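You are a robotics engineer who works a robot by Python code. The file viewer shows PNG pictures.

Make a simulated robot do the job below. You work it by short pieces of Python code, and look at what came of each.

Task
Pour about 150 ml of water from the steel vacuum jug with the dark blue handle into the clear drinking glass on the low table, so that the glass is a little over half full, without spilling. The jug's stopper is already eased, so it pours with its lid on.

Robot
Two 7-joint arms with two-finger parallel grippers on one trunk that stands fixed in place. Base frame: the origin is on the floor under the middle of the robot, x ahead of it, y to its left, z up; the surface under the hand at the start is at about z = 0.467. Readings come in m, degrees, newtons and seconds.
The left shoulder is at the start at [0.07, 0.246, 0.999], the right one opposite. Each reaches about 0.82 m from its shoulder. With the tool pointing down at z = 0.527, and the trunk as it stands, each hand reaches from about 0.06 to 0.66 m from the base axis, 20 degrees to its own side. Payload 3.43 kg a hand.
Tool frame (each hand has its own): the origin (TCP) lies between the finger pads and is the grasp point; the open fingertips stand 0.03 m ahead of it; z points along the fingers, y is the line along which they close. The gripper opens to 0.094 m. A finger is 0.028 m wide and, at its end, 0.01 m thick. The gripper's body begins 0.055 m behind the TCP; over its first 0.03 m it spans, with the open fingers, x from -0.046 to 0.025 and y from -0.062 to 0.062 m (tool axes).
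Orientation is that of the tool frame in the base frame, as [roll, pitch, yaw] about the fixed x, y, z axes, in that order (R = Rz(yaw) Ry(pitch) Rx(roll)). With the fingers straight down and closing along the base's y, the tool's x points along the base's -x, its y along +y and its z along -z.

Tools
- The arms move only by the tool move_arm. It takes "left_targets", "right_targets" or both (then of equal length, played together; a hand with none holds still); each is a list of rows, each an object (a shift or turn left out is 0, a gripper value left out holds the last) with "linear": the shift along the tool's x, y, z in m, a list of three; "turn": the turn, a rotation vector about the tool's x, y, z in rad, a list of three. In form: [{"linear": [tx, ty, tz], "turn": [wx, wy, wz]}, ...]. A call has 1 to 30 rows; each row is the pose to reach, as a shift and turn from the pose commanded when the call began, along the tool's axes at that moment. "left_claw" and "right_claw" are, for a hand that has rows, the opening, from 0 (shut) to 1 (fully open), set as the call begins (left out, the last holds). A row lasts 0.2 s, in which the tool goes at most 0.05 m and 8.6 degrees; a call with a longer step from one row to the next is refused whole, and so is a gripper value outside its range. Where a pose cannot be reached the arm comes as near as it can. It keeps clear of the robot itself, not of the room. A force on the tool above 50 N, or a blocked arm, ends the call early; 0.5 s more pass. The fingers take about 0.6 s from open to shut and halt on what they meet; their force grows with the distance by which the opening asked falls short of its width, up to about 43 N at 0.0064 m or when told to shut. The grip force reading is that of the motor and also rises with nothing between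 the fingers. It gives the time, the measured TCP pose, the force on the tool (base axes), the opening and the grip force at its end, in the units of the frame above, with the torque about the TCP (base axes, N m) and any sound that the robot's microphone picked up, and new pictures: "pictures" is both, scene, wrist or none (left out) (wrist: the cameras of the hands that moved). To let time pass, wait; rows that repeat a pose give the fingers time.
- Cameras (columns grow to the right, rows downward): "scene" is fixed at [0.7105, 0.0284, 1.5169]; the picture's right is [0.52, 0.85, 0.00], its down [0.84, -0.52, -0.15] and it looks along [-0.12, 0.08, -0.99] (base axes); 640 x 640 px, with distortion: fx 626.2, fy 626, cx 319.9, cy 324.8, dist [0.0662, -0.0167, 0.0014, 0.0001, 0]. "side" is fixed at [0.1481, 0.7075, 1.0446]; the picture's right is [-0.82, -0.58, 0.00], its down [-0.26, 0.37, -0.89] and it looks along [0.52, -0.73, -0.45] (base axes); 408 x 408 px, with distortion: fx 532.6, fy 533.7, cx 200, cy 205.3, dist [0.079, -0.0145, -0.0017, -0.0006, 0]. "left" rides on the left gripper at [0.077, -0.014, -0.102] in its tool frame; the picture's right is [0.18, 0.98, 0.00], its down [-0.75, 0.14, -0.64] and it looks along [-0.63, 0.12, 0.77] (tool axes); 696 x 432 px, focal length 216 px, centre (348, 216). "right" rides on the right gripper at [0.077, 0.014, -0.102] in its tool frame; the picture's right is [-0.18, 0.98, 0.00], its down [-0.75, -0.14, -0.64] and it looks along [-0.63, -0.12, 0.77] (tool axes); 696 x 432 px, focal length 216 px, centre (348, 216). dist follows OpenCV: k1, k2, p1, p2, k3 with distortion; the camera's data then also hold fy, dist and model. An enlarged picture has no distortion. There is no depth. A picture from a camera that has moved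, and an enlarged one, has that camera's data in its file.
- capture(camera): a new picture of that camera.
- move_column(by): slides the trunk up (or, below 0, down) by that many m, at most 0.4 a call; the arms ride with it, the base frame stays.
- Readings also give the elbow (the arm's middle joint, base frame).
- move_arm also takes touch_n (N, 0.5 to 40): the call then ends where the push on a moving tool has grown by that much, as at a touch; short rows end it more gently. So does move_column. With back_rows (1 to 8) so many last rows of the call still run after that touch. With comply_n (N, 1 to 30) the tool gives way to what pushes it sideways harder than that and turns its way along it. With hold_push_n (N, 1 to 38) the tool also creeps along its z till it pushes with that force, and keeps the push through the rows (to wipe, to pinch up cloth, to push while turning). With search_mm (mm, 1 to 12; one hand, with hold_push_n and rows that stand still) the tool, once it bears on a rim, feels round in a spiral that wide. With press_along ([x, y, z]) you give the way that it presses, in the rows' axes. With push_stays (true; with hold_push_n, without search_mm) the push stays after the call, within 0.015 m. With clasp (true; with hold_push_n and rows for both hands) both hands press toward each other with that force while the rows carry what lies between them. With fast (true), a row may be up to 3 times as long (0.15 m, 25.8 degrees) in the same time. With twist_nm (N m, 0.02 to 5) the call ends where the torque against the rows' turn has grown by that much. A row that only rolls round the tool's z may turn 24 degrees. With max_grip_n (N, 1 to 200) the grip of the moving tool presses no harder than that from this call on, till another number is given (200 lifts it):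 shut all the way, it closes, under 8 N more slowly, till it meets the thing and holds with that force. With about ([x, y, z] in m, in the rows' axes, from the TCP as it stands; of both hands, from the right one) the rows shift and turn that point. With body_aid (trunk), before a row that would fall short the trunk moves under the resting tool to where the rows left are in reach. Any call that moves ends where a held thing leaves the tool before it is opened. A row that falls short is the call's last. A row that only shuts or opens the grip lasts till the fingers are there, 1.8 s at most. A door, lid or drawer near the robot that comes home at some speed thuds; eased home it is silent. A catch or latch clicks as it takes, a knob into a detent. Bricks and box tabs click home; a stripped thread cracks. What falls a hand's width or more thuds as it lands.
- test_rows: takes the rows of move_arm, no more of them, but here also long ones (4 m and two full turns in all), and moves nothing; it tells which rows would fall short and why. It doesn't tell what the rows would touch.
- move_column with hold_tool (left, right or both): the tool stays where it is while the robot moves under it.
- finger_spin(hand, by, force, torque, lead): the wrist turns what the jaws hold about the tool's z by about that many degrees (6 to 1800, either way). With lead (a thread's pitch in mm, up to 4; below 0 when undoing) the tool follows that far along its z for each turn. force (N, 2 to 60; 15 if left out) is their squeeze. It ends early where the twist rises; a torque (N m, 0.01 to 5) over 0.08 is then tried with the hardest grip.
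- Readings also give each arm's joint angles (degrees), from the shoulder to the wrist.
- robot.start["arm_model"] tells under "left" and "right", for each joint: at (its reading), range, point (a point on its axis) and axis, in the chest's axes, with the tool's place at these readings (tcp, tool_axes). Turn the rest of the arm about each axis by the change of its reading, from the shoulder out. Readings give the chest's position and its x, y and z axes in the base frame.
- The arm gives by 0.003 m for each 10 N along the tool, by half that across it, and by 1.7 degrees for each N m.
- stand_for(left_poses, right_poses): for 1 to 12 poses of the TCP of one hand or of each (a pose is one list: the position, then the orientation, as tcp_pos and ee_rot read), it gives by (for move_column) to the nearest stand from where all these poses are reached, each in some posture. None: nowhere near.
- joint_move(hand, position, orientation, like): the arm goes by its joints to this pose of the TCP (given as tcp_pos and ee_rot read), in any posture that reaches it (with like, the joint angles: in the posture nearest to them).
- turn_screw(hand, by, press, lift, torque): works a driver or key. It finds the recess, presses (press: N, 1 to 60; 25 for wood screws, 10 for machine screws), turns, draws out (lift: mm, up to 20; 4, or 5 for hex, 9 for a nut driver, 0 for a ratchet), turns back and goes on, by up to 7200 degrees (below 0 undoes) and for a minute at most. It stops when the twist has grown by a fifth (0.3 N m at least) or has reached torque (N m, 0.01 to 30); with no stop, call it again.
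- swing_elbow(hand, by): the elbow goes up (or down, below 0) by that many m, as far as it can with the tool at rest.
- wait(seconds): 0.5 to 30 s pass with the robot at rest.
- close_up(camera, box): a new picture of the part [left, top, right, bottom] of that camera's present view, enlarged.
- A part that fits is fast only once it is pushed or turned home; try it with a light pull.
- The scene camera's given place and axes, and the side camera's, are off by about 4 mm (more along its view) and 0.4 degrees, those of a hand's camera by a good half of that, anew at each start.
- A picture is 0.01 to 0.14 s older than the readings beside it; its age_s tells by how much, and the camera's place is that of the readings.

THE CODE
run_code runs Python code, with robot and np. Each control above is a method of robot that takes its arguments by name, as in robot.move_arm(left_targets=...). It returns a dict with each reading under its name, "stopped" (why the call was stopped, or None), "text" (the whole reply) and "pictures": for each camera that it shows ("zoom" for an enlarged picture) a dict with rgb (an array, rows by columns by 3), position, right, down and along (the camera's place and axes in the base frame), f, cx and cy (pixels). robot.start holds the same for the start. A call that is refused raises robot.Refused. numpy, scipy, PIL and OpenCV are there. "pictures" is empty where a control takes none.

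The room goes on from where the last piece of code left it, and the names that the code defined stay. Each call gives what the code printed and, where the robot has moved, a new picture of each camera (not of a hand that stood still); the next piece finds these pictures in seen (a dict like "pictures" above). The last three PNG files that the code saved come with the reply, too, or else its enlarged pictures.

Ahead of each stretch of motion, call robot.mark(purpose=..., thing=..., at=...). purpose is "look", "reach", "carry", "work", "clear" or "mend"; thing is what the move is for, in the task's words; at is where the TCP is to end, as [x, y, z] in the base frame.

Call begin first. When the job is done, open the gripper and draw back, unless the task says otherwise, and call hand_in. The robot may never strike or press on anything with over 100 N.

Request:
begin()

```text
The code runs in /workdir/runs/start0.
t: 0.0
left_tcp_pos: [0.3822, 0.2388, 0.8398]
left_ee_rot: [180.0, 0.0, -179.9]
left_force: [0.0, 0.6, -0.2]
left_moment: [0.0, 0.02, -0.03]
left_opening: 0.094
left_grasp_force: 0.0
left_joint angles: [168.9, 1.1, 1.8, 131.4, 9.0, -43.6, 14.7]
left_elbow: [0.1566, 0.2502, 1.2776]
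right_tcp_pos: [0.4388, -0.0971, 0.8355]
right_ee_rot: [-180.0, 0.0, -180.0]
right_force: [-0.7, 0.2, 0.7]
right_moment: [-0.02, -0.01, -0.01]
right_opening: 0.094
right_grasp_force: 0.0
right_joint angles: [123.3, 32.6, 58.9, 112.3, 88.6, 83.1, -135.9]
right_elbow: [0.2949, -0.3809, 1.1274]
trunk travel left (down, up): [-0.579, 0.261]
chest position: [0.0001, -0.0006, 0.9975]
chest axes: [[1.0, -0.0002, -0.0001], [0.0002, 1.0, 0.0], [0.0001, 0.0, 1.0]]
at 0 s; pictures: scene, right, left, side
```

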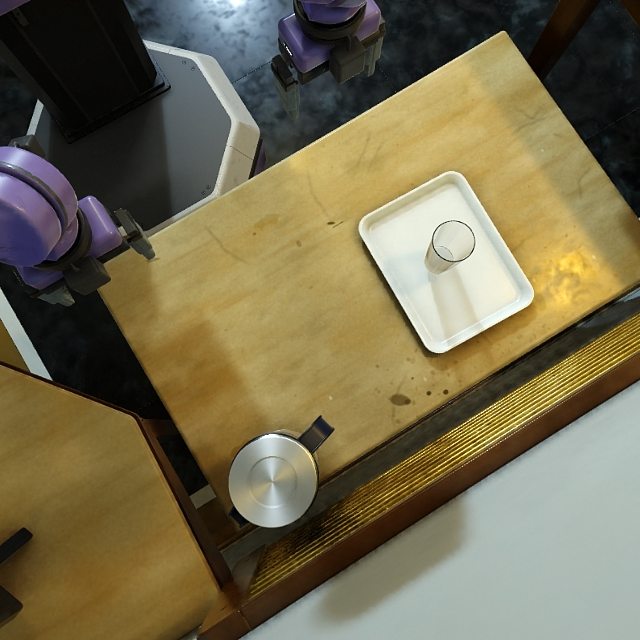

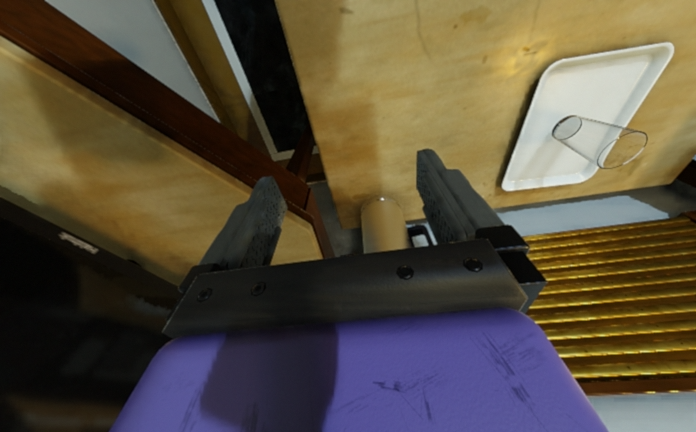

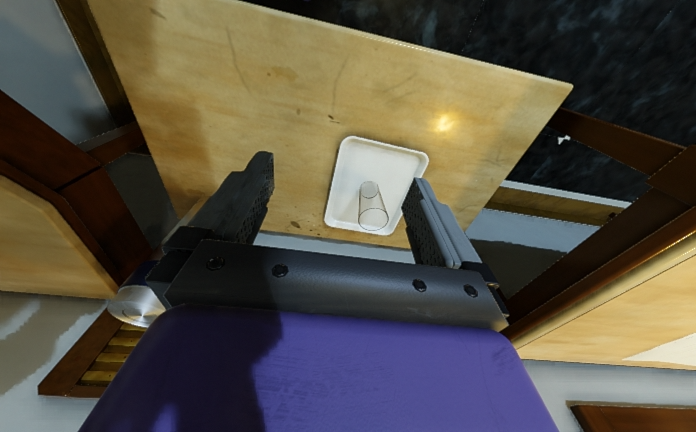

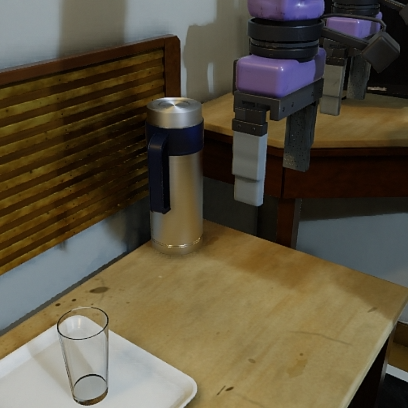

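```python
import json
print({k:(v if k not in('pictures',) else list(v)) for k,v in robot.start.items() if k!='text'})
from PIL import Image
def save(p,name): Image.fromarray(np.asarray(p['rgb']).astype(np.uint8)).save(name)
z1=robot.close_up(camera='scene',box=[210,400,350,540])['pictures']['zoom']
z2=robot.close_up(camera='side',box=[90,85,270,265])['pictures']['zoom']
z3=robot.close_up(camera='side',box=[25,295,138,408])['pictures']['zoom']
for z in (z1,z2,z3): print({k:v for k,v in z.items() if k!='rgb'}, z['rgb'].shape)
```

```text
{'stopped': None, 't': 0.0, 'left_tcp_pos': [0.3822, 0.2388, 0.8398], 'left_ee_rot': [180.0, 0.0, -179.9], 'left_force': [0.0, 0.6, -0.2], 'left_moment': [0.0, 0.02, -0.03], 'left_opening': 0.094, 'left_grasp_force': 0.0, 'left_joint angles': [168.9, 1.1, 1.8, 131.4, 9.0, -43.6, 14.7], 'left_elbow': [0.1566, 0.2502, 1.2776], 'right_tcp_pos': [0.4388, -0.0971, 0.8355], 'right_ee_rot': [-180.0, 0.0, -180.0], 'right_force': [-0.7, 0.2, 0.7], 'right_moment': [-0.02, -0.01, -0.01], 'right_opening': 0.094, 'right_grasp_force': 0.0, 'right_joint angles': [123.3, 32.6, 58.9, 112.3, 88.6, 83.1, -135.9], 'right_elbow': [0.2949, -0.3809, 1.1274], 'trunk travel left (down, up)': [-0.579, 0.261], 'chest position': [0.0001, -0.0006, 0.9975], 'chest axes': [[1.0, -0.0002, -0.0001], [0.0002, 1.0, 0.0], [0.0001, 0.0, 1.0]], 'pictures': ['scene', 'right', 'left', 'side'], 'arm_model': {'left': {'at': [168.9, 1.08, 1.79, 131.44, 9.0, -43.61, 14.69], 'range': [[-66.0, 170.0], [-23.0, 147.0], [-147.0, 147.0], [2.0, 144.0], [-164.0, 164.0], [-164.0, 164.0], [-172.0, 172.0]], 'point': [[0.0699, 0.1771, 0.0001], [0.0699, 0.2463, 0.0001], [0.0866, 0.2479, 0.0853], [0.1546, 0.2508, 0.2785], [0.2433, 0.2468, 0.2117], [0.3816, 0.2386, 0.0313], [0.3816, 0.2386, -0.0237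]], 'axis': [[0.0, -1.0, 0.0], [-0.9813, 0.0, 0.1923], [-0.1923, -0.0188, -0.9812], [0.0271, 0.9993, -0.0245], [-0.6081, 0.0359, 0.793], [-0.2198, -0.8376, 0.5], [-0.0001, -0.0001, 1.0]], 'slides': [False, False, False, False, False, False, False], 'tcp': [0.3816, 0.2386, -0.1587], 'tool_axes': [[-1.0, 0.0003, -0.0001], [0.0003, 1.0, 0.0001], [0.0001, 0.0001, -1.0]]}, 'right': {'at': [123.26, 32.62, 58.88, 112.26, 88.61, 83.06, -135.91], 'range': [[-66.0, 170.0], [-23.0, 147.0], [-147.0, 147.0], [2.0, 144.0], [-164.0, 164.0], [-164.0, 164.0], [-172.0, 172.0]], 'point': [[0.0699, -0.1771, 0.0001], [0.0699, -0.2463, 0.0001], [0.131, -0.2931, 0.0402], [0.2936, -0.381, 0.1286], [0.3582, -0.2944, 0.1028], [0.4384, -0.0962, 0.0253], [0.4385, -0.0962, -0.0297]], 'axis': [[0.0, -1.0, 0.0], [0.5486, 0.0, -0.8361], [0.7042, -0.5391, 0.4621], [-0.2367, 0.4354, 0.8686], [0.3527, 0.8715, -0.3407], [-0.6023, 0.6221, -0.5002], [0.0001, 0.0001, -1.0]], 'slides': [False, False, False, False, False, False, False], 'tcp': [0.4385, -0.0962, -0.1647], 'tool_axes': [[-1.0, 0.0002, -0.0001], [0.0002, 1.0, 0.0001], [0.0001, 0.0001, -1.0]]}}}
{'position': array([0.7105, 0.0284, 1.5169]), 'right': array([0.5245, 0.8514, 0.    ]), 'down': array([ 0.8422, -0.5189, -0.1463]), 'along': array([-0.1245,  0.0767, -0.9892]), 'f': 2871.2, 'cx': 502.1, 'cy': -340.8, 'age_s': 0.082} (640, 640, 3)
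{'position': array([0.1481, 0.7075, 1.0446]), 'right': array([-0.8161, -0.5779,  0.    ]), 'down': array([-0.261 ,  0.3686, -0.8922]), 'along': array([ 0.5156, -0.7281, -0.4517]), 'f': 1210.9, 'cx': 249.0, 'cy': 272.0, 'age_s': 0.09} (408, 408, 3)
{'position': array([0.1481, 0.7075, 1.0446]), 'right': array([-0.8161, -0.5779,  0.    ]), 'down': array([-0.261 ,  0.3686, -0.8922]), 'along': array([ 0.5156, -0.7281, -0.4517]), 'f': 1940.6, 'cx': 631.1, 'cy': -322.6, 'age_s': 0.09} (408, 408, 3)
at 0 s; pictures: 002_zoom.png, 003_zoom.png, 004_zoom.png
```

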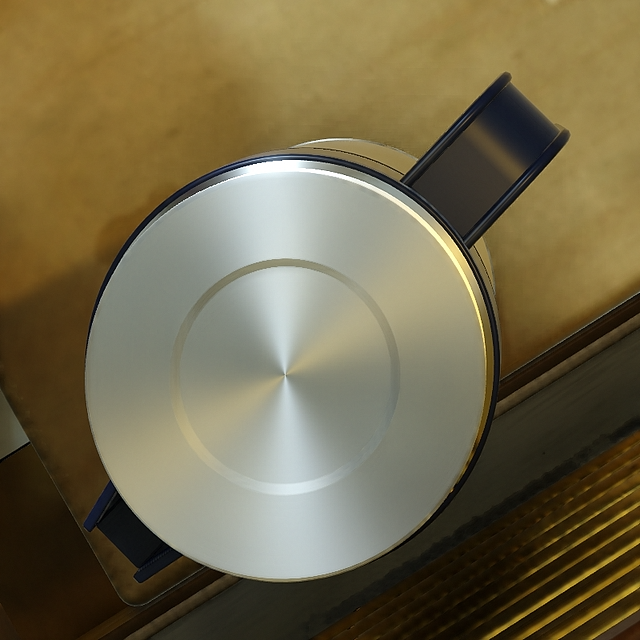

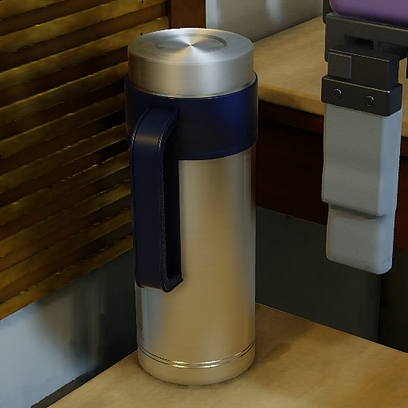

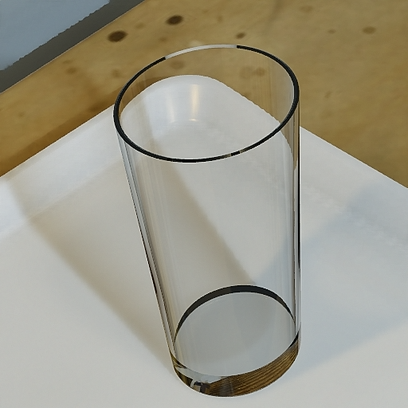

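```python
z4=robot.close_up(camera='scene',box=[397,193,504,300])['pictures']['zoom']
z5=robot.close_up(camera='side',box=[135,90,215,170])['pictures']['zoom']
z6=robot.close_up(camera='side',box=[135,180,215,260])['pictures']['zoom']
for z in (z4,z5,z6): print({k:v for k,v in z.items() if k!='rgb'}, z['rgb'].shape)
for c,p in robot.start['pictures'].items(): print(c,{k:v for k,v in p.items() if k!='rgb'})
```

```text
{'position': array([0.7105, 0.0284, 1.5169]), 'right': array([0.5245, 0.8514, 0.    ]), 'down': array([ 0.8422, -0.5189, -0.1463]), 'along': array([-0.1245,  0.0767, -0.9892]), 'f': 3755.0, 'cx': -459.5, 'cy': 788.4, 'age_s': 0.082} (640, 640, 3)
{'position': array([0.1481, 0.7075, 1.0446]), 'right': array([-0.8161, -0.5779,  0.    ]), 'down': array([-0.261 ,  0.3686, -0.8922]), 'along': array([ 0.5156, -0.7281, -0.4517]), 'f': 2720.0, 'cx': 331.3, 'cy': 586.2, 'age_s': 0.09} (408, 408, 3)
{'position': array([0.1481, 0.7075, 1.0446]), 'right': array([-0.8161, -0.5779,  0.    ]), 'down': array([-0.261 ,  0.3686, -0.8922]), 'along': array([ 0.5156, -0.7281, -0.4517]), 'f': 2720.0, 'cx': 331.3, 'cy': 129.0, 'age_s': 0.09} (408, 408, 3)
scene {'position': array([0.7105, 0.0284, 1.5169]), 'right': array([0.5245, 0.8514, 0.    ]), 'down': array([ 0.8422, -0.5189, -0.1463]), 'along': array([-0.1245,  0.0767, -0.9892]), 'f': 626.2, 'cx': 319.9, 'cy': 324.8, 'fy': 626.0, 'dist': array([ 0.0662, -0.0167,  0.0014,  0.0001,  0.    ]), 'model': 'radial', 'age_s': 0.082}
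right {'position': array([ 0.3617, -0.0824,  0.9358]), 'right': array([ 0.186 ,  0.9825, -0.0024]), 'down': array([ 0.7534, -0.1411,  0.6422]), 'along': array([ 0.6307, -0.1212, -0.7665]), 'f': 215.8, 'cx': 348.0, 'cy': 216.0, 'age_s': 0.087}
left {'position': array([0.3054, 0.2237, 0.9424]), 'right': array([-0.1834,  0.983 ,  0.    ]), 'down': array([0.7526, 0.1405, 0.6434]), 'along': array([ 0.6324,  0.118 , -0.7656]), 'f': 215.8, 'cx': 348.0, 'cy': 216.0, 'age_s': 0.077}
side {'position': array([0.1481, 0.7075, 1.0446]), 'right': array([-0.8161, -0.5779,  0.    ]), 'down': array([-0.261 ,  0.3686, -0.8922]), 'along': array([ 0.5156, -0.7281, -0.4517]), 'f': 532.6, 'cx': 200.0, 'cy': 205.3, 'fy': 533.7, 'dist': array([ 0.079 , -0.0145, -0.0017, -0.0006,  0.    ]), 'model': 'radial', 'age_s': 0.09}
at 0 s; pictures: 005_zoom.png, 006_zoom.png, 007_zoom.png
```

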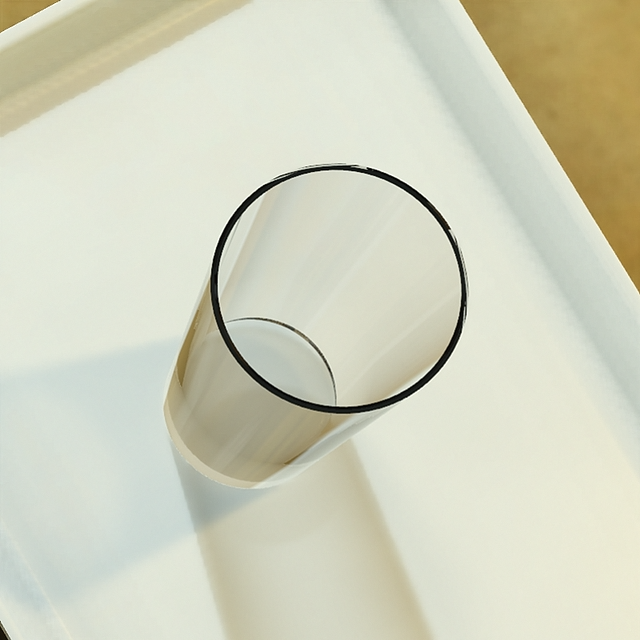

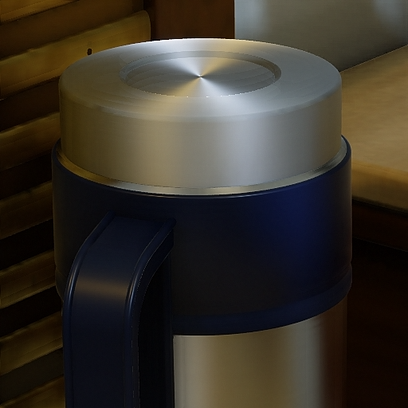

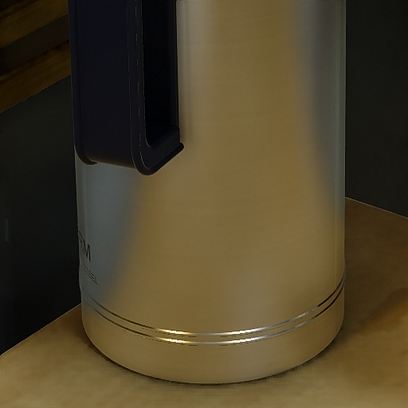

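```python
import cv2
from scipy.spatial.transform import Rotation as Rot
from scipy.optimize import least_squares
np.set_printoptions(precision=4,suppress=True,linewidth=150)
def ray(p,u,v):
    f=p['f'];fy=p.get('fy',f)
    x=(u-p['cx'])/f;y=(v-p['cy'])/fy
    if p.get('dist') is not None:
        K=np.array([[f,0,p['cx']],[0,fy,p['cy']],[0,0,1.]])
        x,y=cv2.undistortPoints(np.array([[[u,v]]],float),K,np.array(p['dist'],float))[0,0]
    d=x*np.array(p['right'])+y*np.array(p['down'])+np.array(p['along'])
    return np.array(p['position'],float),d/np.linalg.norm(d)
def proj(p,X):
    X=np.atleast_2d(X)-np.array(p['position'])
    c=np.stack([X@p['right'],X@p['down'],X@p['along']],1)
    f=p['f'];fy=p.get('fy',f)
    x=c[:,0]/c[:,2];y=c[:,1]/c[:,2]
    if p.get('dist') is not None:
        k1,k2,p1,p2,k3=p['dist'];r2=x*x+y*y;s=1+k1*r2+k2*r2**2+k3*r2**3
        x,y=x*s+2*p1*x*y+p2*(r2+2*x*x),y*s+p1*(r2+2*y*y)+2*p2*x*y
    return np.stack([f*x+p['cx'],fy*y+p['cy']],1)
def tri(*obs):
    A=np.zeros((3,3));b=np.zeros(3);rs=[ray(*o) for o in obs]
    for o,d in rs:
        M=np.eye(3)-np.outer(d,d);A+=M;b+=M@o
    X=np.linalg.solve(A,b)
    return X,[round(float(np.linalg.norm(np.cross(X-o,d))),4) for o,d in rs]
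def onz(p,u,v,z):
    o,d=ray(p,u,v);return o+d*(z-o[2])/d[2]
print('lid centre',tri((z1,285,376),(z5,200,76)))
print('glass rim c',tri((z4,339,288),(z3,206,102)))
print('glass bottom inner',tri((z4,256,398),(z3,236,336)))
def fitcirc(obs,x0):
    def res(q):
        r=[]
        for p,pts in obs:
            for u,v in pts:
                X=onz(p,u,v,q[2]);r.append(np.hypot(X[0]-q[0],X[1]-q[1])-q[3])
        return r
    s=least_squares(res,x0);return s.x,np.abs(s.fun).max()
print('rim',fitcirc([(z4,[(211,283),(333,163),(467,295),(343,413),(248,199),(430,200),(430,378),(248,374)]),(z3,[(113,115),(215,45),(300,92),(190,162),(150,62),(270,139),(130,147),(280,61)])],[.5,.2,.6,.033]))
print('lid top',fitcirc([(z1,[(85,372),(285,583),(140,517),(430,518),(140,232),(280,166)]),(z5,[(59,84),(341,80),(200,38),(200,122)])],[.7,-.15,.75,.05]))
for z in (0.467,0.47):
    print('jug base',[onz(z6,u,v,z) for u,v in [(86,335),(215,385),(340,335),(140,374),(290,371)]])
S=robot.start['pictures']
print('table corners',[onz(S['scene'],u,v,.467) for u,v in [(505,30),(93,277),(640,283),(640,220),(330,478),(243,530)]])
print('corner tri', tri((S['scene'],505,30),(S['left'],574,85)))
print('tray', [onz(S['scene'],u,v,.48) for u,v in [(357,220),(458,168),(537,298),(433,356)]])
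```

```text
lid centre (array([ 0.7458, -0.0567,  0.7626]), [0.0018, 0.0018])
glass rim c (array([0.5925, 0.3418, 0.5918]), [0.002, 0.002])
glass bottom inner (array([0.5921, 0.342 , 0.4781]), [0.0017, 0.0017])
rim (array([0.5924, 0.3417, 0.5924, 0.0329]), np.float64(0.0024220340633195024))
lid top (array([ 0.7446, -0.0553,  0.7624,  0.0524]), np.float64(0.002875727162299342))
jug base [array([ 0.7815, -0.0134,  0.467 ]), array([ 0.7152, -0.0135,  0.467 ]), array([ 0.6967, -0.0734,  0.467 ]), array([ 0.7446, -0.0027,  0.467 ]), array([ 0.6971, -0.0392,  0.467 ])]
jug base [array([ 0.7782, -0.0096,  0.47  ]), array([ 0.7122, -0.0098,  0.47  ]), array([ 0.6939, -0.0693,  0.47  ]), array([0.7415, 0.0009, 0.47  ]), array([ 0.6942, -0.0353,  0.47  ])]
table corners [array([0.2976, 0.6717, 0.467 ]), array([ 0.3059, -0.1754,  0.467 ]), array([0.8003, 0.6065, 0.467 ]), array([0.7107, 0.6706, 0.467 ]), array([ 0.8017, -0.0085,  0.467 ]), array([ 0.7968, -0.1696,  0.467 ])]
corner tri (array([0.2965, 0.6741, 0.457 ]), [0.0038, 0.0038])
tray [array([0.4587, 0.2582, 0.48  ]), array([0.4718, 0.4555, 0.48  ]), array([0.7316, 0.4417, 0.48  ]), array([0.7228, 0.241 , 0.48  ])]
at 0 s; pictures: none, as the robot has not moved
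```

```python
def enh(p,name,g=0.5,s=2):
    a=(np.asarray(p['rgb'])/255.)**g*255
    Image.fromarray(a.astype(np.uint8)).resize((a.shape[1]*s,a.shape[0]*s),Image.LANCZOS).save(name)
enh(z2,'a.png',.45);enh(z5,'b.png',.45);enh(z6,'c.png',.45)
C0=onz(z1,285,376,0.7626);print('C scene',C0)
for z in (.70,.715):
    a,b,c,d=[onz(z1,u,v,z) for u,v in [(405,182),(490,93),(470,243),(555,150)]]
    print(z,a-C0,b-C0,c-C0,d-C0,np.degrees(np.arctan2(*(b-a)[[1,0]])),np.degrees(np.arctan2(*(d-c)[[1,0]])),np.degrees(np.arctan2(*((b+d)/2-C0)[[1,0]])),np.linalg.norm(a-c))
for z in (.72,.73):
    a,b=[onz(z1,u,v,z) for u,v in [(87,526),(138,578)]]
    m=(a+b)/2-C0;print('spout',z,m,np.hypot(*m[:2]),np.degrees(np.arctan2(m[1],m[0])),np.linalg.norm(a-b))
```

```text
C scene [ 0.7444 -0.0578  0.7626]
0.7 [-0.025   0.0487 -0.0626] [-0.0335  0.0819 -0.0626] [-0.0011  0.0555 -0.0626] [-0.0104  0.0892 -0.0626] 104.37511011753074 105.44923119760676 104.39163126989435 0.024768593241015813
0.715 [-0.0251  0.0494 -0.0476] [-0.0335  0.082  -0.0476] [-0.0017  0.056  -0.0476] [-0.0109  0.0891 -0.0476] 104.37511011753071 105.44923119760668 104.52744258382921 0.024313789839601627
spout 0.72 [ 0.0171 -0.068  -0.0426] 0.07008963248908541 -75.89283169673232 0.019396800218834512
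spout 0.73 [ 0.0164 -0.066  -0.0326] 0.06805748424569766 -76.01819274687396 0.019153397028737345
at 0 s; pictures: a.png, b.png, c.png
```

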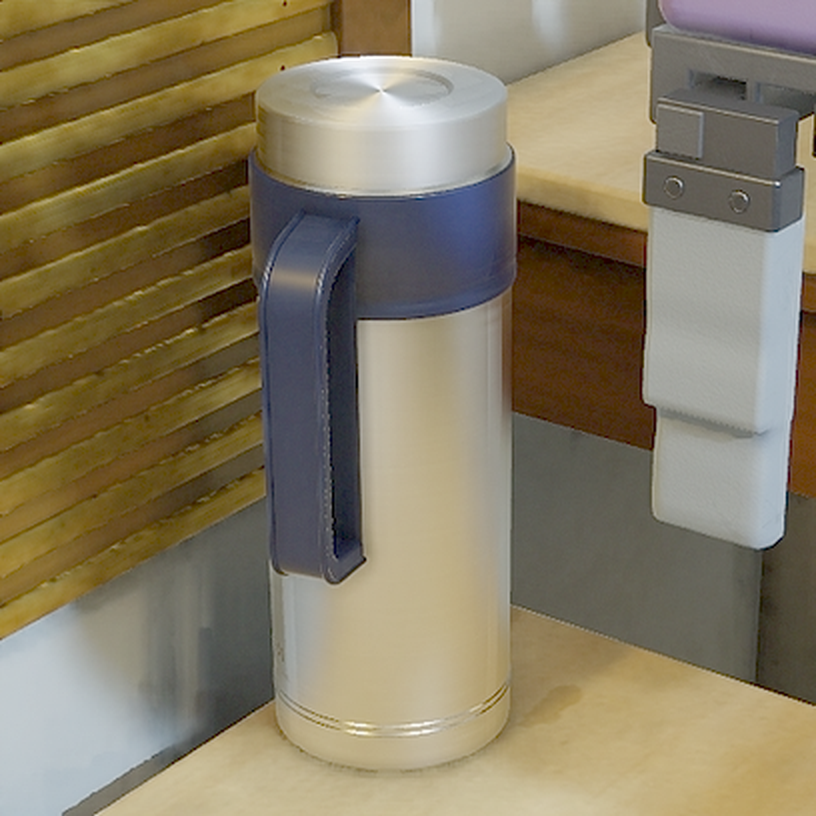

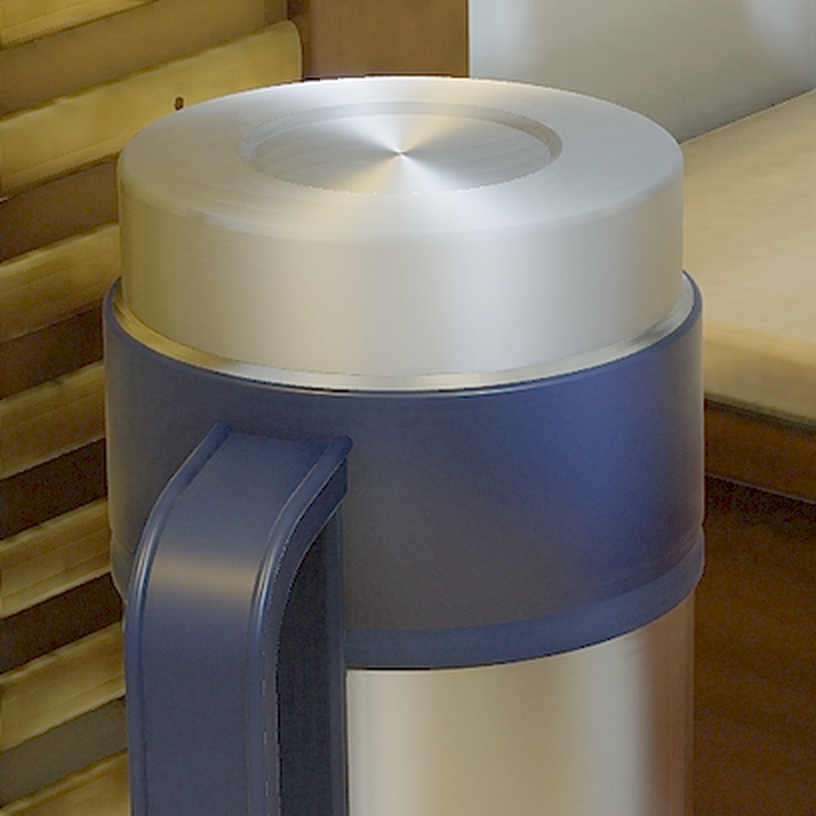

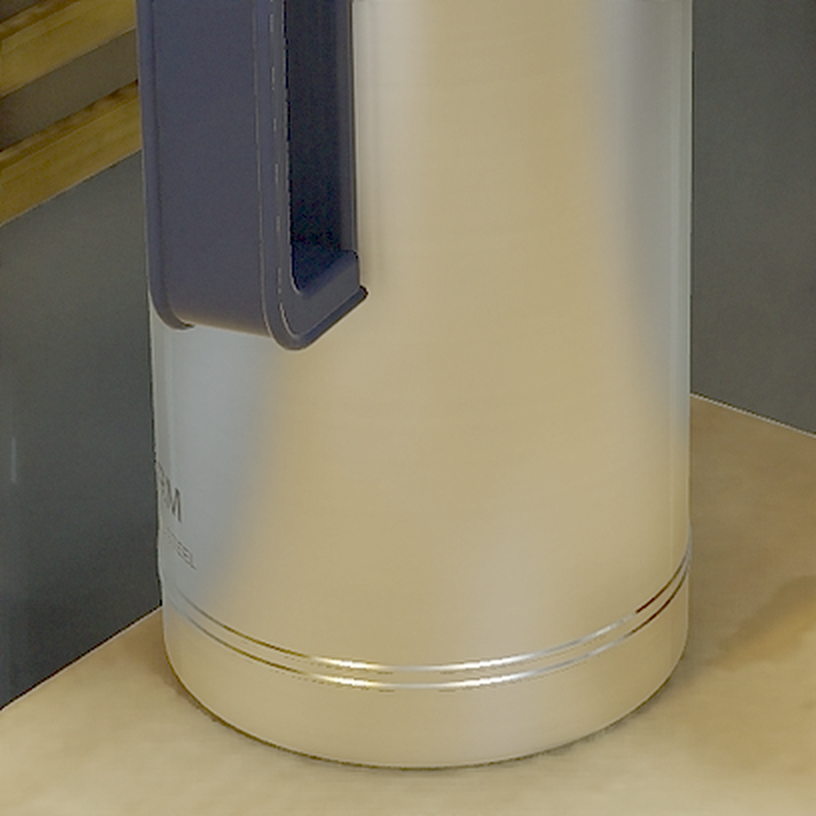

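```python
Cs=onz(z5,200.5,76.5,0.7626);print('C side',Cs)
Cs=np.array([0.7472,-0.0556,0.7626])
print(proj(z5,Cs))
phi=np.radians(104.4);eh=np.array([np.cos(phi),np.sin(phi),0]);et=np.array([-np.sin(phi),np.cos(phi),0])
def onplane(p,u,v,P,n):
    o,d=ray(p,u,v);return o+d*((P-o)@n)/(d@n)
def prof(p,pts,off):
    for u,v in pts:
        X=onplane(p,u/2,v/2,Cs+et*off,et);print((u,v),'r %.4f z %.4f'%((X-Cs)@eh,X[2]))
print('near rail');prof(z5,[(344,443),(300,495),(270,550),(257,610),(256,800)],.0115);prof(z6,[(262,10),(272,300),(290,343),(364,293)],.0115)
print('inner edge');prof(z5,[(345,495),(310,545),(283,610),(277,800)],.0115);prof(z6,[(285,10),(292,275),(303,292),(350,252),(352,10)],.0115)
print('far rail');prof(z5,[(224,428),(165,500),(137,580),(137,800)],-.0115);prof(z6,[(146,10),(157,290),(175,325)],-.0115)
# collar top / bottom
for u,v in [(400,394),(400,668)]:
    o,d=ray(z5,u/2,v/2);ts=np.linspace(.8,1.05,2501);P=o+ts[:,None]*d;i=np.argmax(np.hypot(*(P-Cs)[:,:2].T)<.0555);print('collar',P[i])
# radiator cover top corner, desk corner
print('cover corner',tri((S['side'],176,36),(S['scene'],200,634)))
print('cover top', [onz(S['scene'],u,v,.83) for u,v in [(200,634),(640,358),(640,380),(245,638)]])
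print('desk corner',[onz(S['scene'],u,v,.7) for u,v in [(135,415),(218,588),(0,365)]])
z7=robot.close_up(camera='scene',box=[100,380,360,640])['pictures']['zoom']
z8=robot.close_up(camera='left',box=[80,230,220,340])['pictures']['zoom']
z9=robot.close_up(camera='right',box=[340,180,456,260])['pictures']['zoom']
```

```text
C side [ 0.7465 -0.0551  0.7626]
[[199.8642  76.0238]]
near rail
(344, 443) r 0.0534 z 0.7257
(300, 495) r 0.0725 z 0.7224
(270, 550) r 0.0855 z 0.7168
(257, 610) r 0.0915 z 0.7079
(256, 800) r 0.0947 z 0.6737
(262, 10) r 0.0941 z 0.6497
(272, 300) r 0.0943 z 0.5922
(290, 343) r 0.0874 z 0.5799
(364, 293) r 0.0540 z 0.5742
inner edge
(345, 495) r 0.0536 z 0.7161
(310, 545) r 0.0690 z 0.7120
(283, 610) r 0.0810 z 0.7042
(277, 800) r 0.0861 z 0.6703
(285, 10) r 0.0846 z 0.6457
(292, 275) r 0.0855 z 0.5930
(303, 292) r 0.0810 z 0.5874
(350, 252) r 0.0598 z 0.5856
(352, 10) r 0.0558 z 0.6336
far rail
(224, 428) r 0.0541 z 0.7258
(165, 500) r 0.0788 z 0.7207
(137, 580) r 0.0910 z 0.7101
(137, 800) r 0.0950 z 0.6704
(146, 10) r 0.0938 z 0.6459
(157, 290) r 0.0947 z 0.5901
(175, 325) r 0.0880 z 0.5797
collar [ 0.7137 -0.0114  0.7352]
collar [ 0.7146 -0.0108  0.6837]
cover corner (array([ 0.8282, -0.1766,  0.8602]), [0.004, 0.004])
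cover top [array([ 0.8305, -0.1887,  0.83  ]), array([0.8366, 0.3579, 0.83  ]), array([0.8559, 0.3438, 0.83  ]), array([ 0.8579, -0.1519,  0.83  ])]
desk corner [array([ 0.5828, -0.1714,  0.7   ]), array([ 0.8198, -0.1857,  0.7   ]), array([ 0.4361, -0.2858,  0.7   ])]
at 0 s; pictures: 008_zoom.png, 009_zoom.png, 010_zoom.png
```

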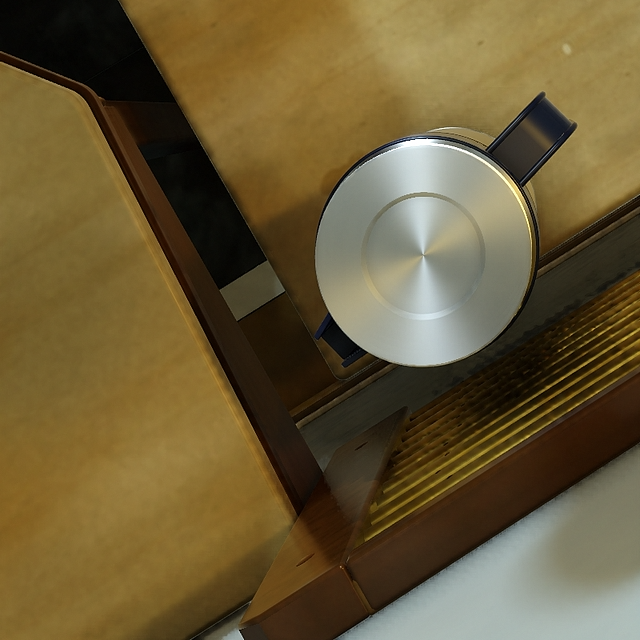

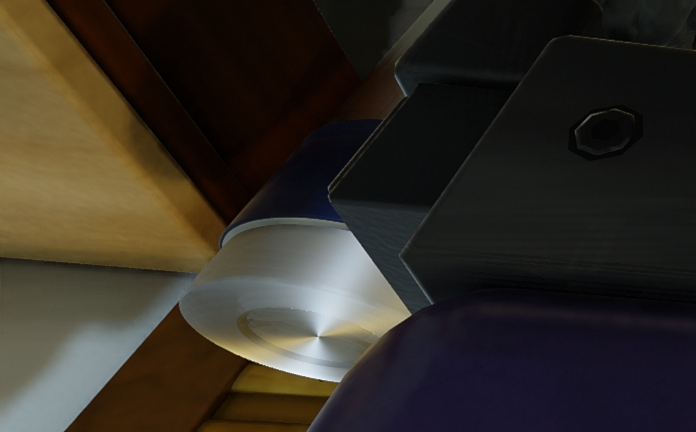

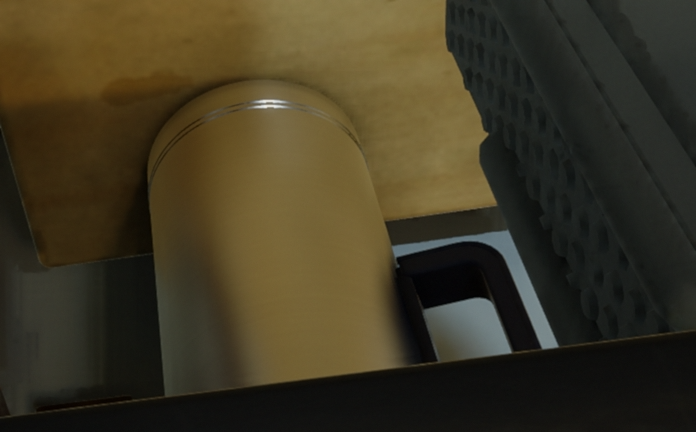

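```python
C=np.array([0.7458,-0.0567,0.0]);UP=np.array([0,0,1.])
print('lid 3 views',tri((z1,285,376),(z5,200,76),(z8,318,336)))
AM=robot.start['arm_model']['left']
def fk(q,full=False):
    R=np.eye(3);t=np.zeros(3);pts=[]
    for i in range(7):
        a=np.array(AM['axis'][i]);a=a/np.linalg.norm(a);p=np.array(AM['point'][i])
        pts.append(R@p+t)
        Ri=Rot.from_rotvec(a*np.radians(q[i]-AM['at'][i])).as_matrix()
        t=t+R@(p-Ri@p);R=R@Ri
    P=R@np.array(AM['tcp'])+t;Rt=R@np.array(AM['tool_axes']).T
    return (P,Rt,np.array(pts)) if full else (P,Rt)
lo,hi=np.array(AM['range']).T
def ik(P,R,q0,cz):
    ch=np.array([0,0,cz]);q=np.clip(np.array(q0,float),lo+.01,hi-.01)
    for w in (3e-4,2e-5):
        qq=q.copy()
        def res(q):
            p,r=fk(q);return np.r_[(p+ch-P),.2*Rot.from_matrix(r@R.T).as_rotvec(),w*(q-qq)]
        s=least_squares(res,q,bounds=(lo,hi));q=s.x
    return q,np.linalg.norm(s.fun[:6])
def toolR(head,pitch,xup=True):
    h=np.radians(head);p=np.radians(pitch);f=np.array([np.cos(h),np.sin(h),0])
    z=np.cos(p)*f-np.sin(p)*UP;x=(np.sin(p)*f+np.cos(p)*UP)*(1 if xup else -1)
    return np.stack([x,np.cross(z,x),z],1)
def rpy(R): return Rot.from_matrix(R).as_euler('xyz',degrees=True)
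def Rof(e): return Rot.from_euler('xyz',e,degrees=True).as_matrix()
for j4 in (2,6,10,15,20,25,30,35,40):
    q=np.array(AM['at']);q[3]=j4;pts=fk(q,True)[2];print(j4,round(np.linalg.norm(pts[5]-pts[1]),4),end='; ')
print()
for xup in (True,False):
  for p in (0,20,30,35,40,45):
    P=C+eh*.090+UP*.675;R=toolR(-75.6,p,xup);W=P-.19*R[:,2]
    r=robot.stand_for(left_poses=[list(map(float,np.r_[P,rpy(R)]))])
    print(xup,p,W,round(np.hypot(W[0]-.07,W[1]-.246),4),r['text'][:200])
zf=robot.close_up(camera='side',box=[205,85,335,215])['pictures']['zoom']
zg=robot.close_up(camera='left',box=[150,130,520,360])['pictures']['zoom']
```

```text
lid 3 views (array([ 0.7452, -0.0588,  0.7633]), [0.0014, 0.0037, 0.0041])
2 0.625; 6 0.6263; 10 0.6269; 15 0.6265; 20 0.6249; 25 0.6222; 30 0.6182; 35 0.6131; 40 0.6069; 
solution.py:74: UserWarning: Gimbal lock detected. Setting third angle to zero since it is not possible to uniquely determine all angles.
True 0 [0.6762 0.2145 0.675 ] 0.607 by: None
True 20 [0.679  0.2034 0.74  ] 0.6105 by: None
True 30 [0.6825 0.1898 0.77  ] 0.6151 by: None
True 35 [0.6847 0.1812 0.784 ] 0.6181 by: None
True 40 [0.6872 0.1714 0.7971] 0.6217 by: None
True 45 [0.69   0.1606 0.8094] 0.6259 by: None
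False 0 [0.6762 0.2145 0.675 ] 0.607 by: None
False 20 [0.679  0.2034 0.74  ] 0.6105 by: None
False 30 [0.6825 0.1898 0.77  ] 0.6151 by: None
False 35 [0.6847 0.1812 0.784 ] 0.6181 by: None
False 40 [0.6872 0.1714 0.7971] 0.6217 by: None
False 45 [0.69   0.1606 0.8094] 0.6259 by: None
at 0 s; pictures: scene, side, 023_zoom.png, 024_zoom.png
```

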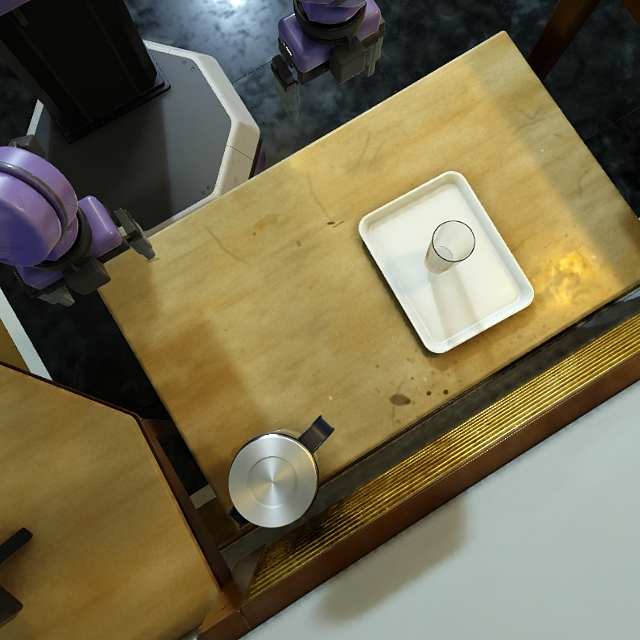

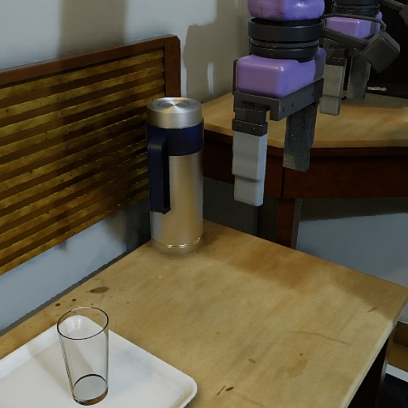

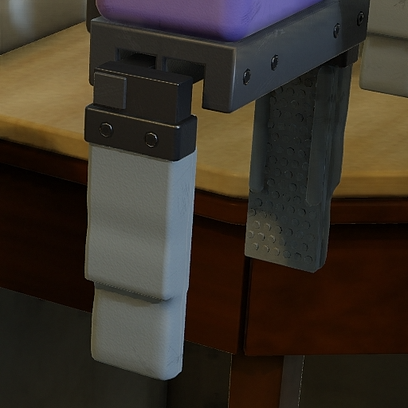

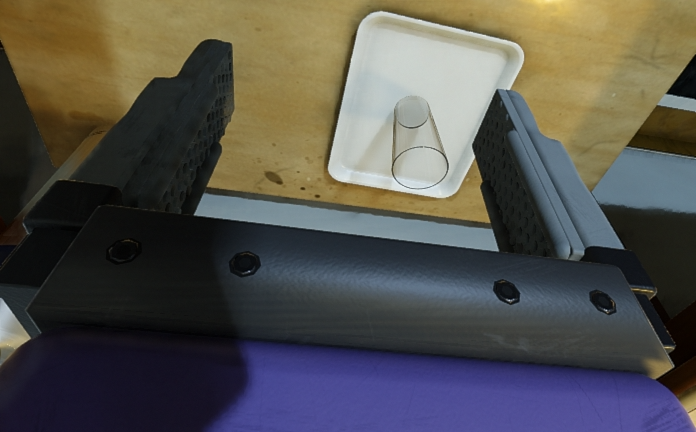

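```python
import warnings;warnings.filterwarnings('ignore')
P0=np.array(robot.start['left_tcp_pos']);R0=Rof(robot.start['left_ee_rot'])
def row(P,R,Pb,Rb): return {'linear':[float(v) for v in Rb.T@(P-Pb)],'turn':[float(v) for v in Rot.from_matrix(Rb.T@R).as_rotvec()]}
for xup in (True,False):
  for p in (0,30):
    R=toolR(-75.6,p,xup);P=C+eh*.09+UP*(0.9975-.19*np.sin(np.radians(p)))
    r=robot.test_rows(left_targets=[row(P+eh*.08+np.array([-.03,0,0]),R,P0,R0),row(P+eh*.08,R,P0,R0),row(P,R,P0,R0)])
    print(xup,p,r['text'])
for head in (-75.6,-70,-65,-60,-55):
  for p in (0,30):
    R=toolR(head,p,True);P=C+eh*.09+UP*.675;W=P-.19*R[:,2]
    print(head,p,round(np.hypot(W[0]-.07,W[1]-.246),4),robot.stand_for(left_poses=[list(map(float,np.r_[P,rpy(R)]))])['text'])
```

```text
True 0 every row is in reach
True 30 every row is in reach
False 0 every row is in reach
False 30 every row is in reach
-75.6 0 0.607 by: None
-75.6 30 0.6151 by: None
-70 0 0.5896 by: -0.3
-70 30 0.6002 by: None
-65 0 0.5748 by: -0.3
-65 30 0.5876 by: -0.2
-60 0 0.5607 by: -0.3
-60 30 0.5758 by: -0.2
-55 0 0.5477 by: -0.3
-55 30 0.5648 by: -0.2
at 0 s; pictures: scene, side
```

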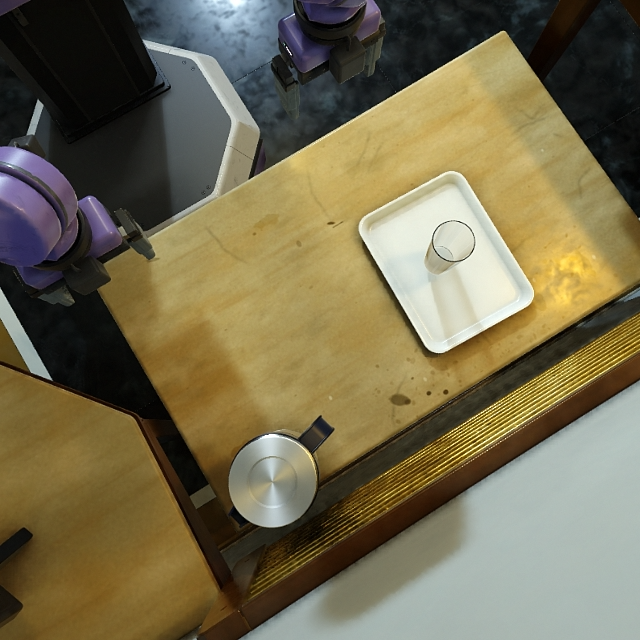

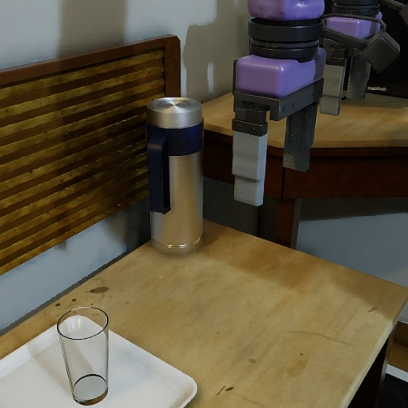

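```python
for p in (30,):
  for dx in (0.003,0.006,.009,.012,.016,.025):
    R=toolR(-75.6,p,True);P=C+eh*.09+UP*(0.9975-.19*np.sin(np.radians(p)))+np.array([dx,0,0])
    r=robot.test_rows(left_targets=[row(P+eh*.08+np.array([-.05,0,0]),R,P0,R0),row(P,R,P0,R0)])
    print(p,dx,r['text'][:250])
G=np.array([0.5924,0.3417,0.5924])
# jug frame: origin on the axis at the base, x toward the spout, z up
def jugR(head,tilt): return Rot.from_euler('ZY',[head,tilt],degrees=True).as_matrix()
LIP=np.array([0.068,0,0.263])
def plan(p,xup,hp,drop):
    Rj=jugR(-75.6,0);Oj=C+UP*.467;R=toolR(-75.6,p,xup);P=C+eh*.09+UP*.675
    Rg=Rj.T@R;Pg=Rj.T@(P-Oj)
    def T(lip,head,tilt):
        Rj=jugR(head,tilt);return lip+Rj@(Pg-LIP),Rj@Rg
    return [(P+eh*.08+np.array([-.03,0,0]),R),(P+eh*.05,R),(P,R),(P+UP*.04+np.array([-.01,.01,0]),R),T(G+[0,.0,.19],hp,15),T(G+[0,.015,.08],hp,45),T(G+[0,.015,.03],hp,65),T(G+[0,.015,.02],hp,92)]
def interp(A,B,s):
    return A[0]+(B[0]-A[0])*s, A[1]@Rot.from_rotvec(Rot.from_matrix(A[1].T@B[1]).as_rotvec()*s).as_matrix()
for xup in (True,False):
  for hp in (-76,-95,-115):
    W=plan(30,xup,hp,.2)
    r=robot.test_rows(left_targets=[row(P+UP*.2,R,P0,R0) for P,R in W]);print(xup,hp,r['text'][:300])
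    if hp==-95:
      q=np.array(AM['at']);A=(P0-UP*.2,R0)
      for B in W:
        for s in np.linspace(0,1,9)[1:]:
            q,e=ik(*interp(A,B,s),q,.7975)
        print('  ',B[0],q.round(0),round(e,4),fk(q,True)[2][3]+UP*.7975);A=B
```

```text
30 0.003 every row is in reach
30 0.006 every row is in reach
30 0.009 every row is in reach
30 0.012 every row is in reach
30 0.016 left hand would fall short: row 2 (row 2: the arm is stretched; short by 0.007 m and 0.0 degrees; no clear posture reaches the last pose from here; it does with the tool turned by [4.0, -15.0, 26.0] degrees about the base axes; with body_aid the robo
30 0.025 left hand would fall short: row 2 (row 2: the arm is stretched; short by 0.02 m and 0.0 degrees; no clear posture reaches the last pose from here; it does with the tool turned by [4.0, -15.0, 26.0] degrees about the base axes; with body_aid the robot
True -76 every row is in reach
True -95 left hand would fall short: row 5, 6 (row 5: the arm is stretched; short by 0.156 m and 9.0 degrees; another posture of the arm reaches the last pose; with body_aid the robot looks for a place from which the rows are in reach)
   [0.6735 0.108  0.675 ] [119.  13.  17.  63.  66. -66.  90.] 0.0 [0.3308 0.3049 0.9125]
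   [0.711  0.0789 0.675 ] [110.   7.  18.  44.  66. -71. 100.] 0.0 [0.3509 0.2721 0.8689]
   [0.7234 0.0305 0.675 ] [104.   0.  19.  33.  66. -71. 106.] 0.0 [0.3577 0.238  0.8404]
   [0.7134 0.0405 0.715 ] [112.   3.  18.  42.  65. -71. 106.] 0.0 [0.3484 0.2505 0.882 ]
   [0.6069 0.5079 0.7702] [ 109.   38.   20.   11.   68. -147.  124.] 0.0449 [0.3002 0.4171 0.8476]
   [0.6055 0.5067 0.7452] [ 110.   30.    3.   11.   47. -131.  106.] 0.0068 [0.3168 0.388  0.8582]
   [0.6026 0.4729 0.7424] [ 105.   21.   -2.    2.   41. -133.  111.] 0.0281 [0.3383 0.3512 0.8383]
   [0.5967 0.406  0.7722] [ 105.    7.  -12.    2.   30. -136.  124.] 0.0632 [0.3545 0.2855 0.8439]
True -115 left hand would fall short: row 5, 6, 7 (row 5: the arm is stretched; short by 0.307 m and 29.0 degrees; another posture of the arm reaches the last pose; with body_aid the robot looks for a place from which the rows are in reach)
False -76 every row is in reach
False -95 left hand would fall short: row 5, 6 (row 5: the arm is stretched; short by 0.145 m and 8.0 degrees; another posture of the arm reaches the last pose; with body_aid the robot looks for a place from which the rows are in reach)
   [0.6735 0.108  0.675 ] [104.  32.  58.  63.  11. -57. -69.] 0.0 [0.3248 0.3782 0.8459]
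   [0.711  0.0789 0.675 ] [ 99.  20.  61.  44.  14. -65. -66.] 0.0 [0.3496 0.3218 0.8256]
   [0.7234 0.0305 0.675 ] [ 96.  10.  62.  33.  15. -66. -63.] 0.0 [0.3595 0.2715 0.8121]
   [0.7134 0.0405 0.715 ] [102.  15.  61.  42.  14. -65. -60.] 0.0 [0.3528 0.2974 0.8428]
   [0.6069 0.5079 0.7702] [ 106.   41.   62.   11.   31. -149.  -51.] 0.0449 [0.3002 0.4171 0.8476]
   [0.6055 0.5067 0.7452] [ 108.   33.   46.   11.    8. -133.  -69.] 0.0068 [0.3168 0.3879 0.8583]
   [0.6026 0.4729 0.7424] [ 105.   22.   39.    2.    0. -133.  -68.] 0.0281 [0.3427 0.336  0.8451]
   [0.5967 0.406  0.7722] [ 105.    7.   29.    2.  -10. -137.  -55.] 0.0632 [0.3558 0.2691 0.8468]
False -115 left hand would fall short: row 5, 6, 7 (row 5: the arm is stretched; short by 0.323 m and 32.0 degrees; another posture of the arm reaches the last pose; with body_aid the robot looks for a place from which the rows are in reach)
at 0 s; pictures: scene, side
```

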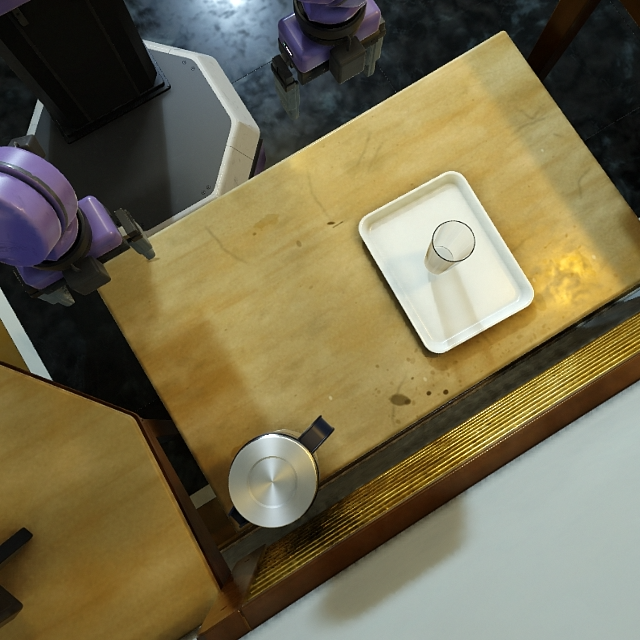

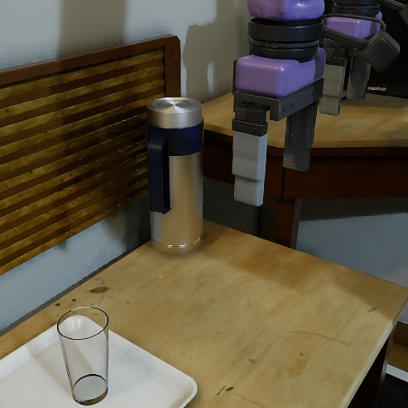

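```python
print(robot.test_rows(right_targets=[{'linear':[0,0,-.06]},{'linear':[0,0,-.12]},{'linear':[0,0,-.18]}])['text'])
Rj=jugR(-75.6,0);Oj=C+UP*.467;RG=toolR(-75.6,30,False);PG=C+eh*.089+UP*.68
Rg=Rj.T@RG;Pg=Rj.T@(PG-Oj)
def T(lip,head,tilt):
    Rj=jugR(head,tilt);return np.asarray(lip)+Rj@(Pg-LIP),Rj@Rg
W=[(PG+eh*.08+np.array([-.03,0,0]),RG),(PG+eh*.05,RG),(PG,RG),(PG+UP*.04+np.array([-.01,.01,0]),RG),T([.48,.22,.775],-75.6,10),T([.51,.32,.775],-75.6,15),T(G+[0,.0,.18],-75.6,18),T(G+[0,.01,.12],-75.6,33),T(G+[0,.015,.08],-75.6,45),T(G+[0,.015,.03],-75.6,65),T(G+[0,.015,.02],-75.6,80),T(G+[0,.015,.02],-75.6,92)]
print(robot.test_rows(left_targets=[row(P+UP*.17,R,P0,R0) for P,R in W])['text'])
q=np.array(AM['at']);A=(P0-UP*.17,R0)
for B in W:
    for s in np.linspace(0,1,9)[1:]: q,e=ik(*interp(A,B,s),q,.8275)
    pts=fk(q,True)[2]+UP*.8275
    print('  ',B[0],q.round(0),round(e,4),pts[3],pts[5],round(np.linalg.norm(pts[5]-pts[1]),3));A=B
print('desk corner',tri((S['scene'],135,415),(S['side'],283,147)),tri((S['scene'],218,588),(S['side'],200,103)))
zr=robot.close_up(camera='right',box=[535,100,665,181])['pictures']['zoom']
zl=robot.close_up(camera='left',box=[315,168,431,240])['pictures']['zoom']
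```

```text
every row is in reach
every row is in reach
   [0.6738 0.107  0.68  ] [101.  32.  60.  62.   9. -56. -71.] 0.0 [0.3277 0.3772 0.8609] [0.6329 0.2664 0.775 ] 0.566
   [0.7112 0.0779 0.68  ] [ 95.  20.  62.  43.  13. -64. -68.] 0.0 [0.3513 0.3193 0.8406] [0.6703 0.2373 0.775 ] 0.603
   [0.7237 0.0295 0.68  ] [ 92.   9.  63.  30.  14. -66. -65.] 0.0 [0.3602 0.2669 0.8266] [0.6828 0.1889 0.775 ] 0.618
   [0.7137 0.0395 0.72  ] [ 99.  15.  62.  41.  12. -63. -63.] 0.0 [0.3547 0.2973 0.8591] [0.6728 0.1989 0.815 ] 0.605
   [0.4394 0.3782 0.753 ] [141.  97.  51. 104. -17. -98. -36.] 0.0 [0.0753 0.5364 0.8045] [0.4032 0.5191 0.8752] 0.433
   [0.4691 0.4794 0.7673] [ 139.   86.   49.   79.   -7. -112.  -42.] 0.0 [0.113  0.5334 0.8482] [0.4357 0.6095 0.9017] 0.521
   [0.5514 0.5013 0.7734] [ 122.   62.   50.   48.    9. -115.  -54.] 0.0 [0.2123 0.4909 0.8954] [0.5198 0.6244 0.9146] 0.594
   [0.5529 0.5056 0.756 ] [ 127.   60.   45.   54.   -7. -110.  -53.] 0.0 [0.2119 0.4872 0.9081] [0.5315 0.5892 0.9253] 0.583
   [0.556  0.4985 0.7481] [ 130.   58.   42.   60.  -18. -106.  -49.] 0.0 [0.2145 0.481  0.9209] [0.5438 0.5461 0.9316] 0.57
   [0.5646 0.4649 0.7436] [ 133.   49.   37.   69.  -31. -104.  -37.] 0.0 [0.2334 0.4543 0.9489] [0.5688 0.4488 0.9328] 0.549
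   [0.5734 0.4308 0.7583] [ 134.   38.   33.   70.  -33. -109.  -27.] 0.0 [0.2588 0.4128 0.9735] [0.5896 0.3679 0.9369] 0.545
   [0.5813 0.3998 0.771 ] [ 132.   28.   31.   69.  -31. -115.  -20.] 0.0 [0.2815 0.3684 0.9857] [0.6064 0.3023 0.9322] 0.549
desk corner (array([ 0.5789, -0.177 ,  0.6788]), [0.0007, 0.0007]) (array([ 0.8032, -0.1892,  0.7245]), [0.0165, 0.0165])
at 0 s; pictures: scene, side, 056_zoom.png, 057_zoom.png
```

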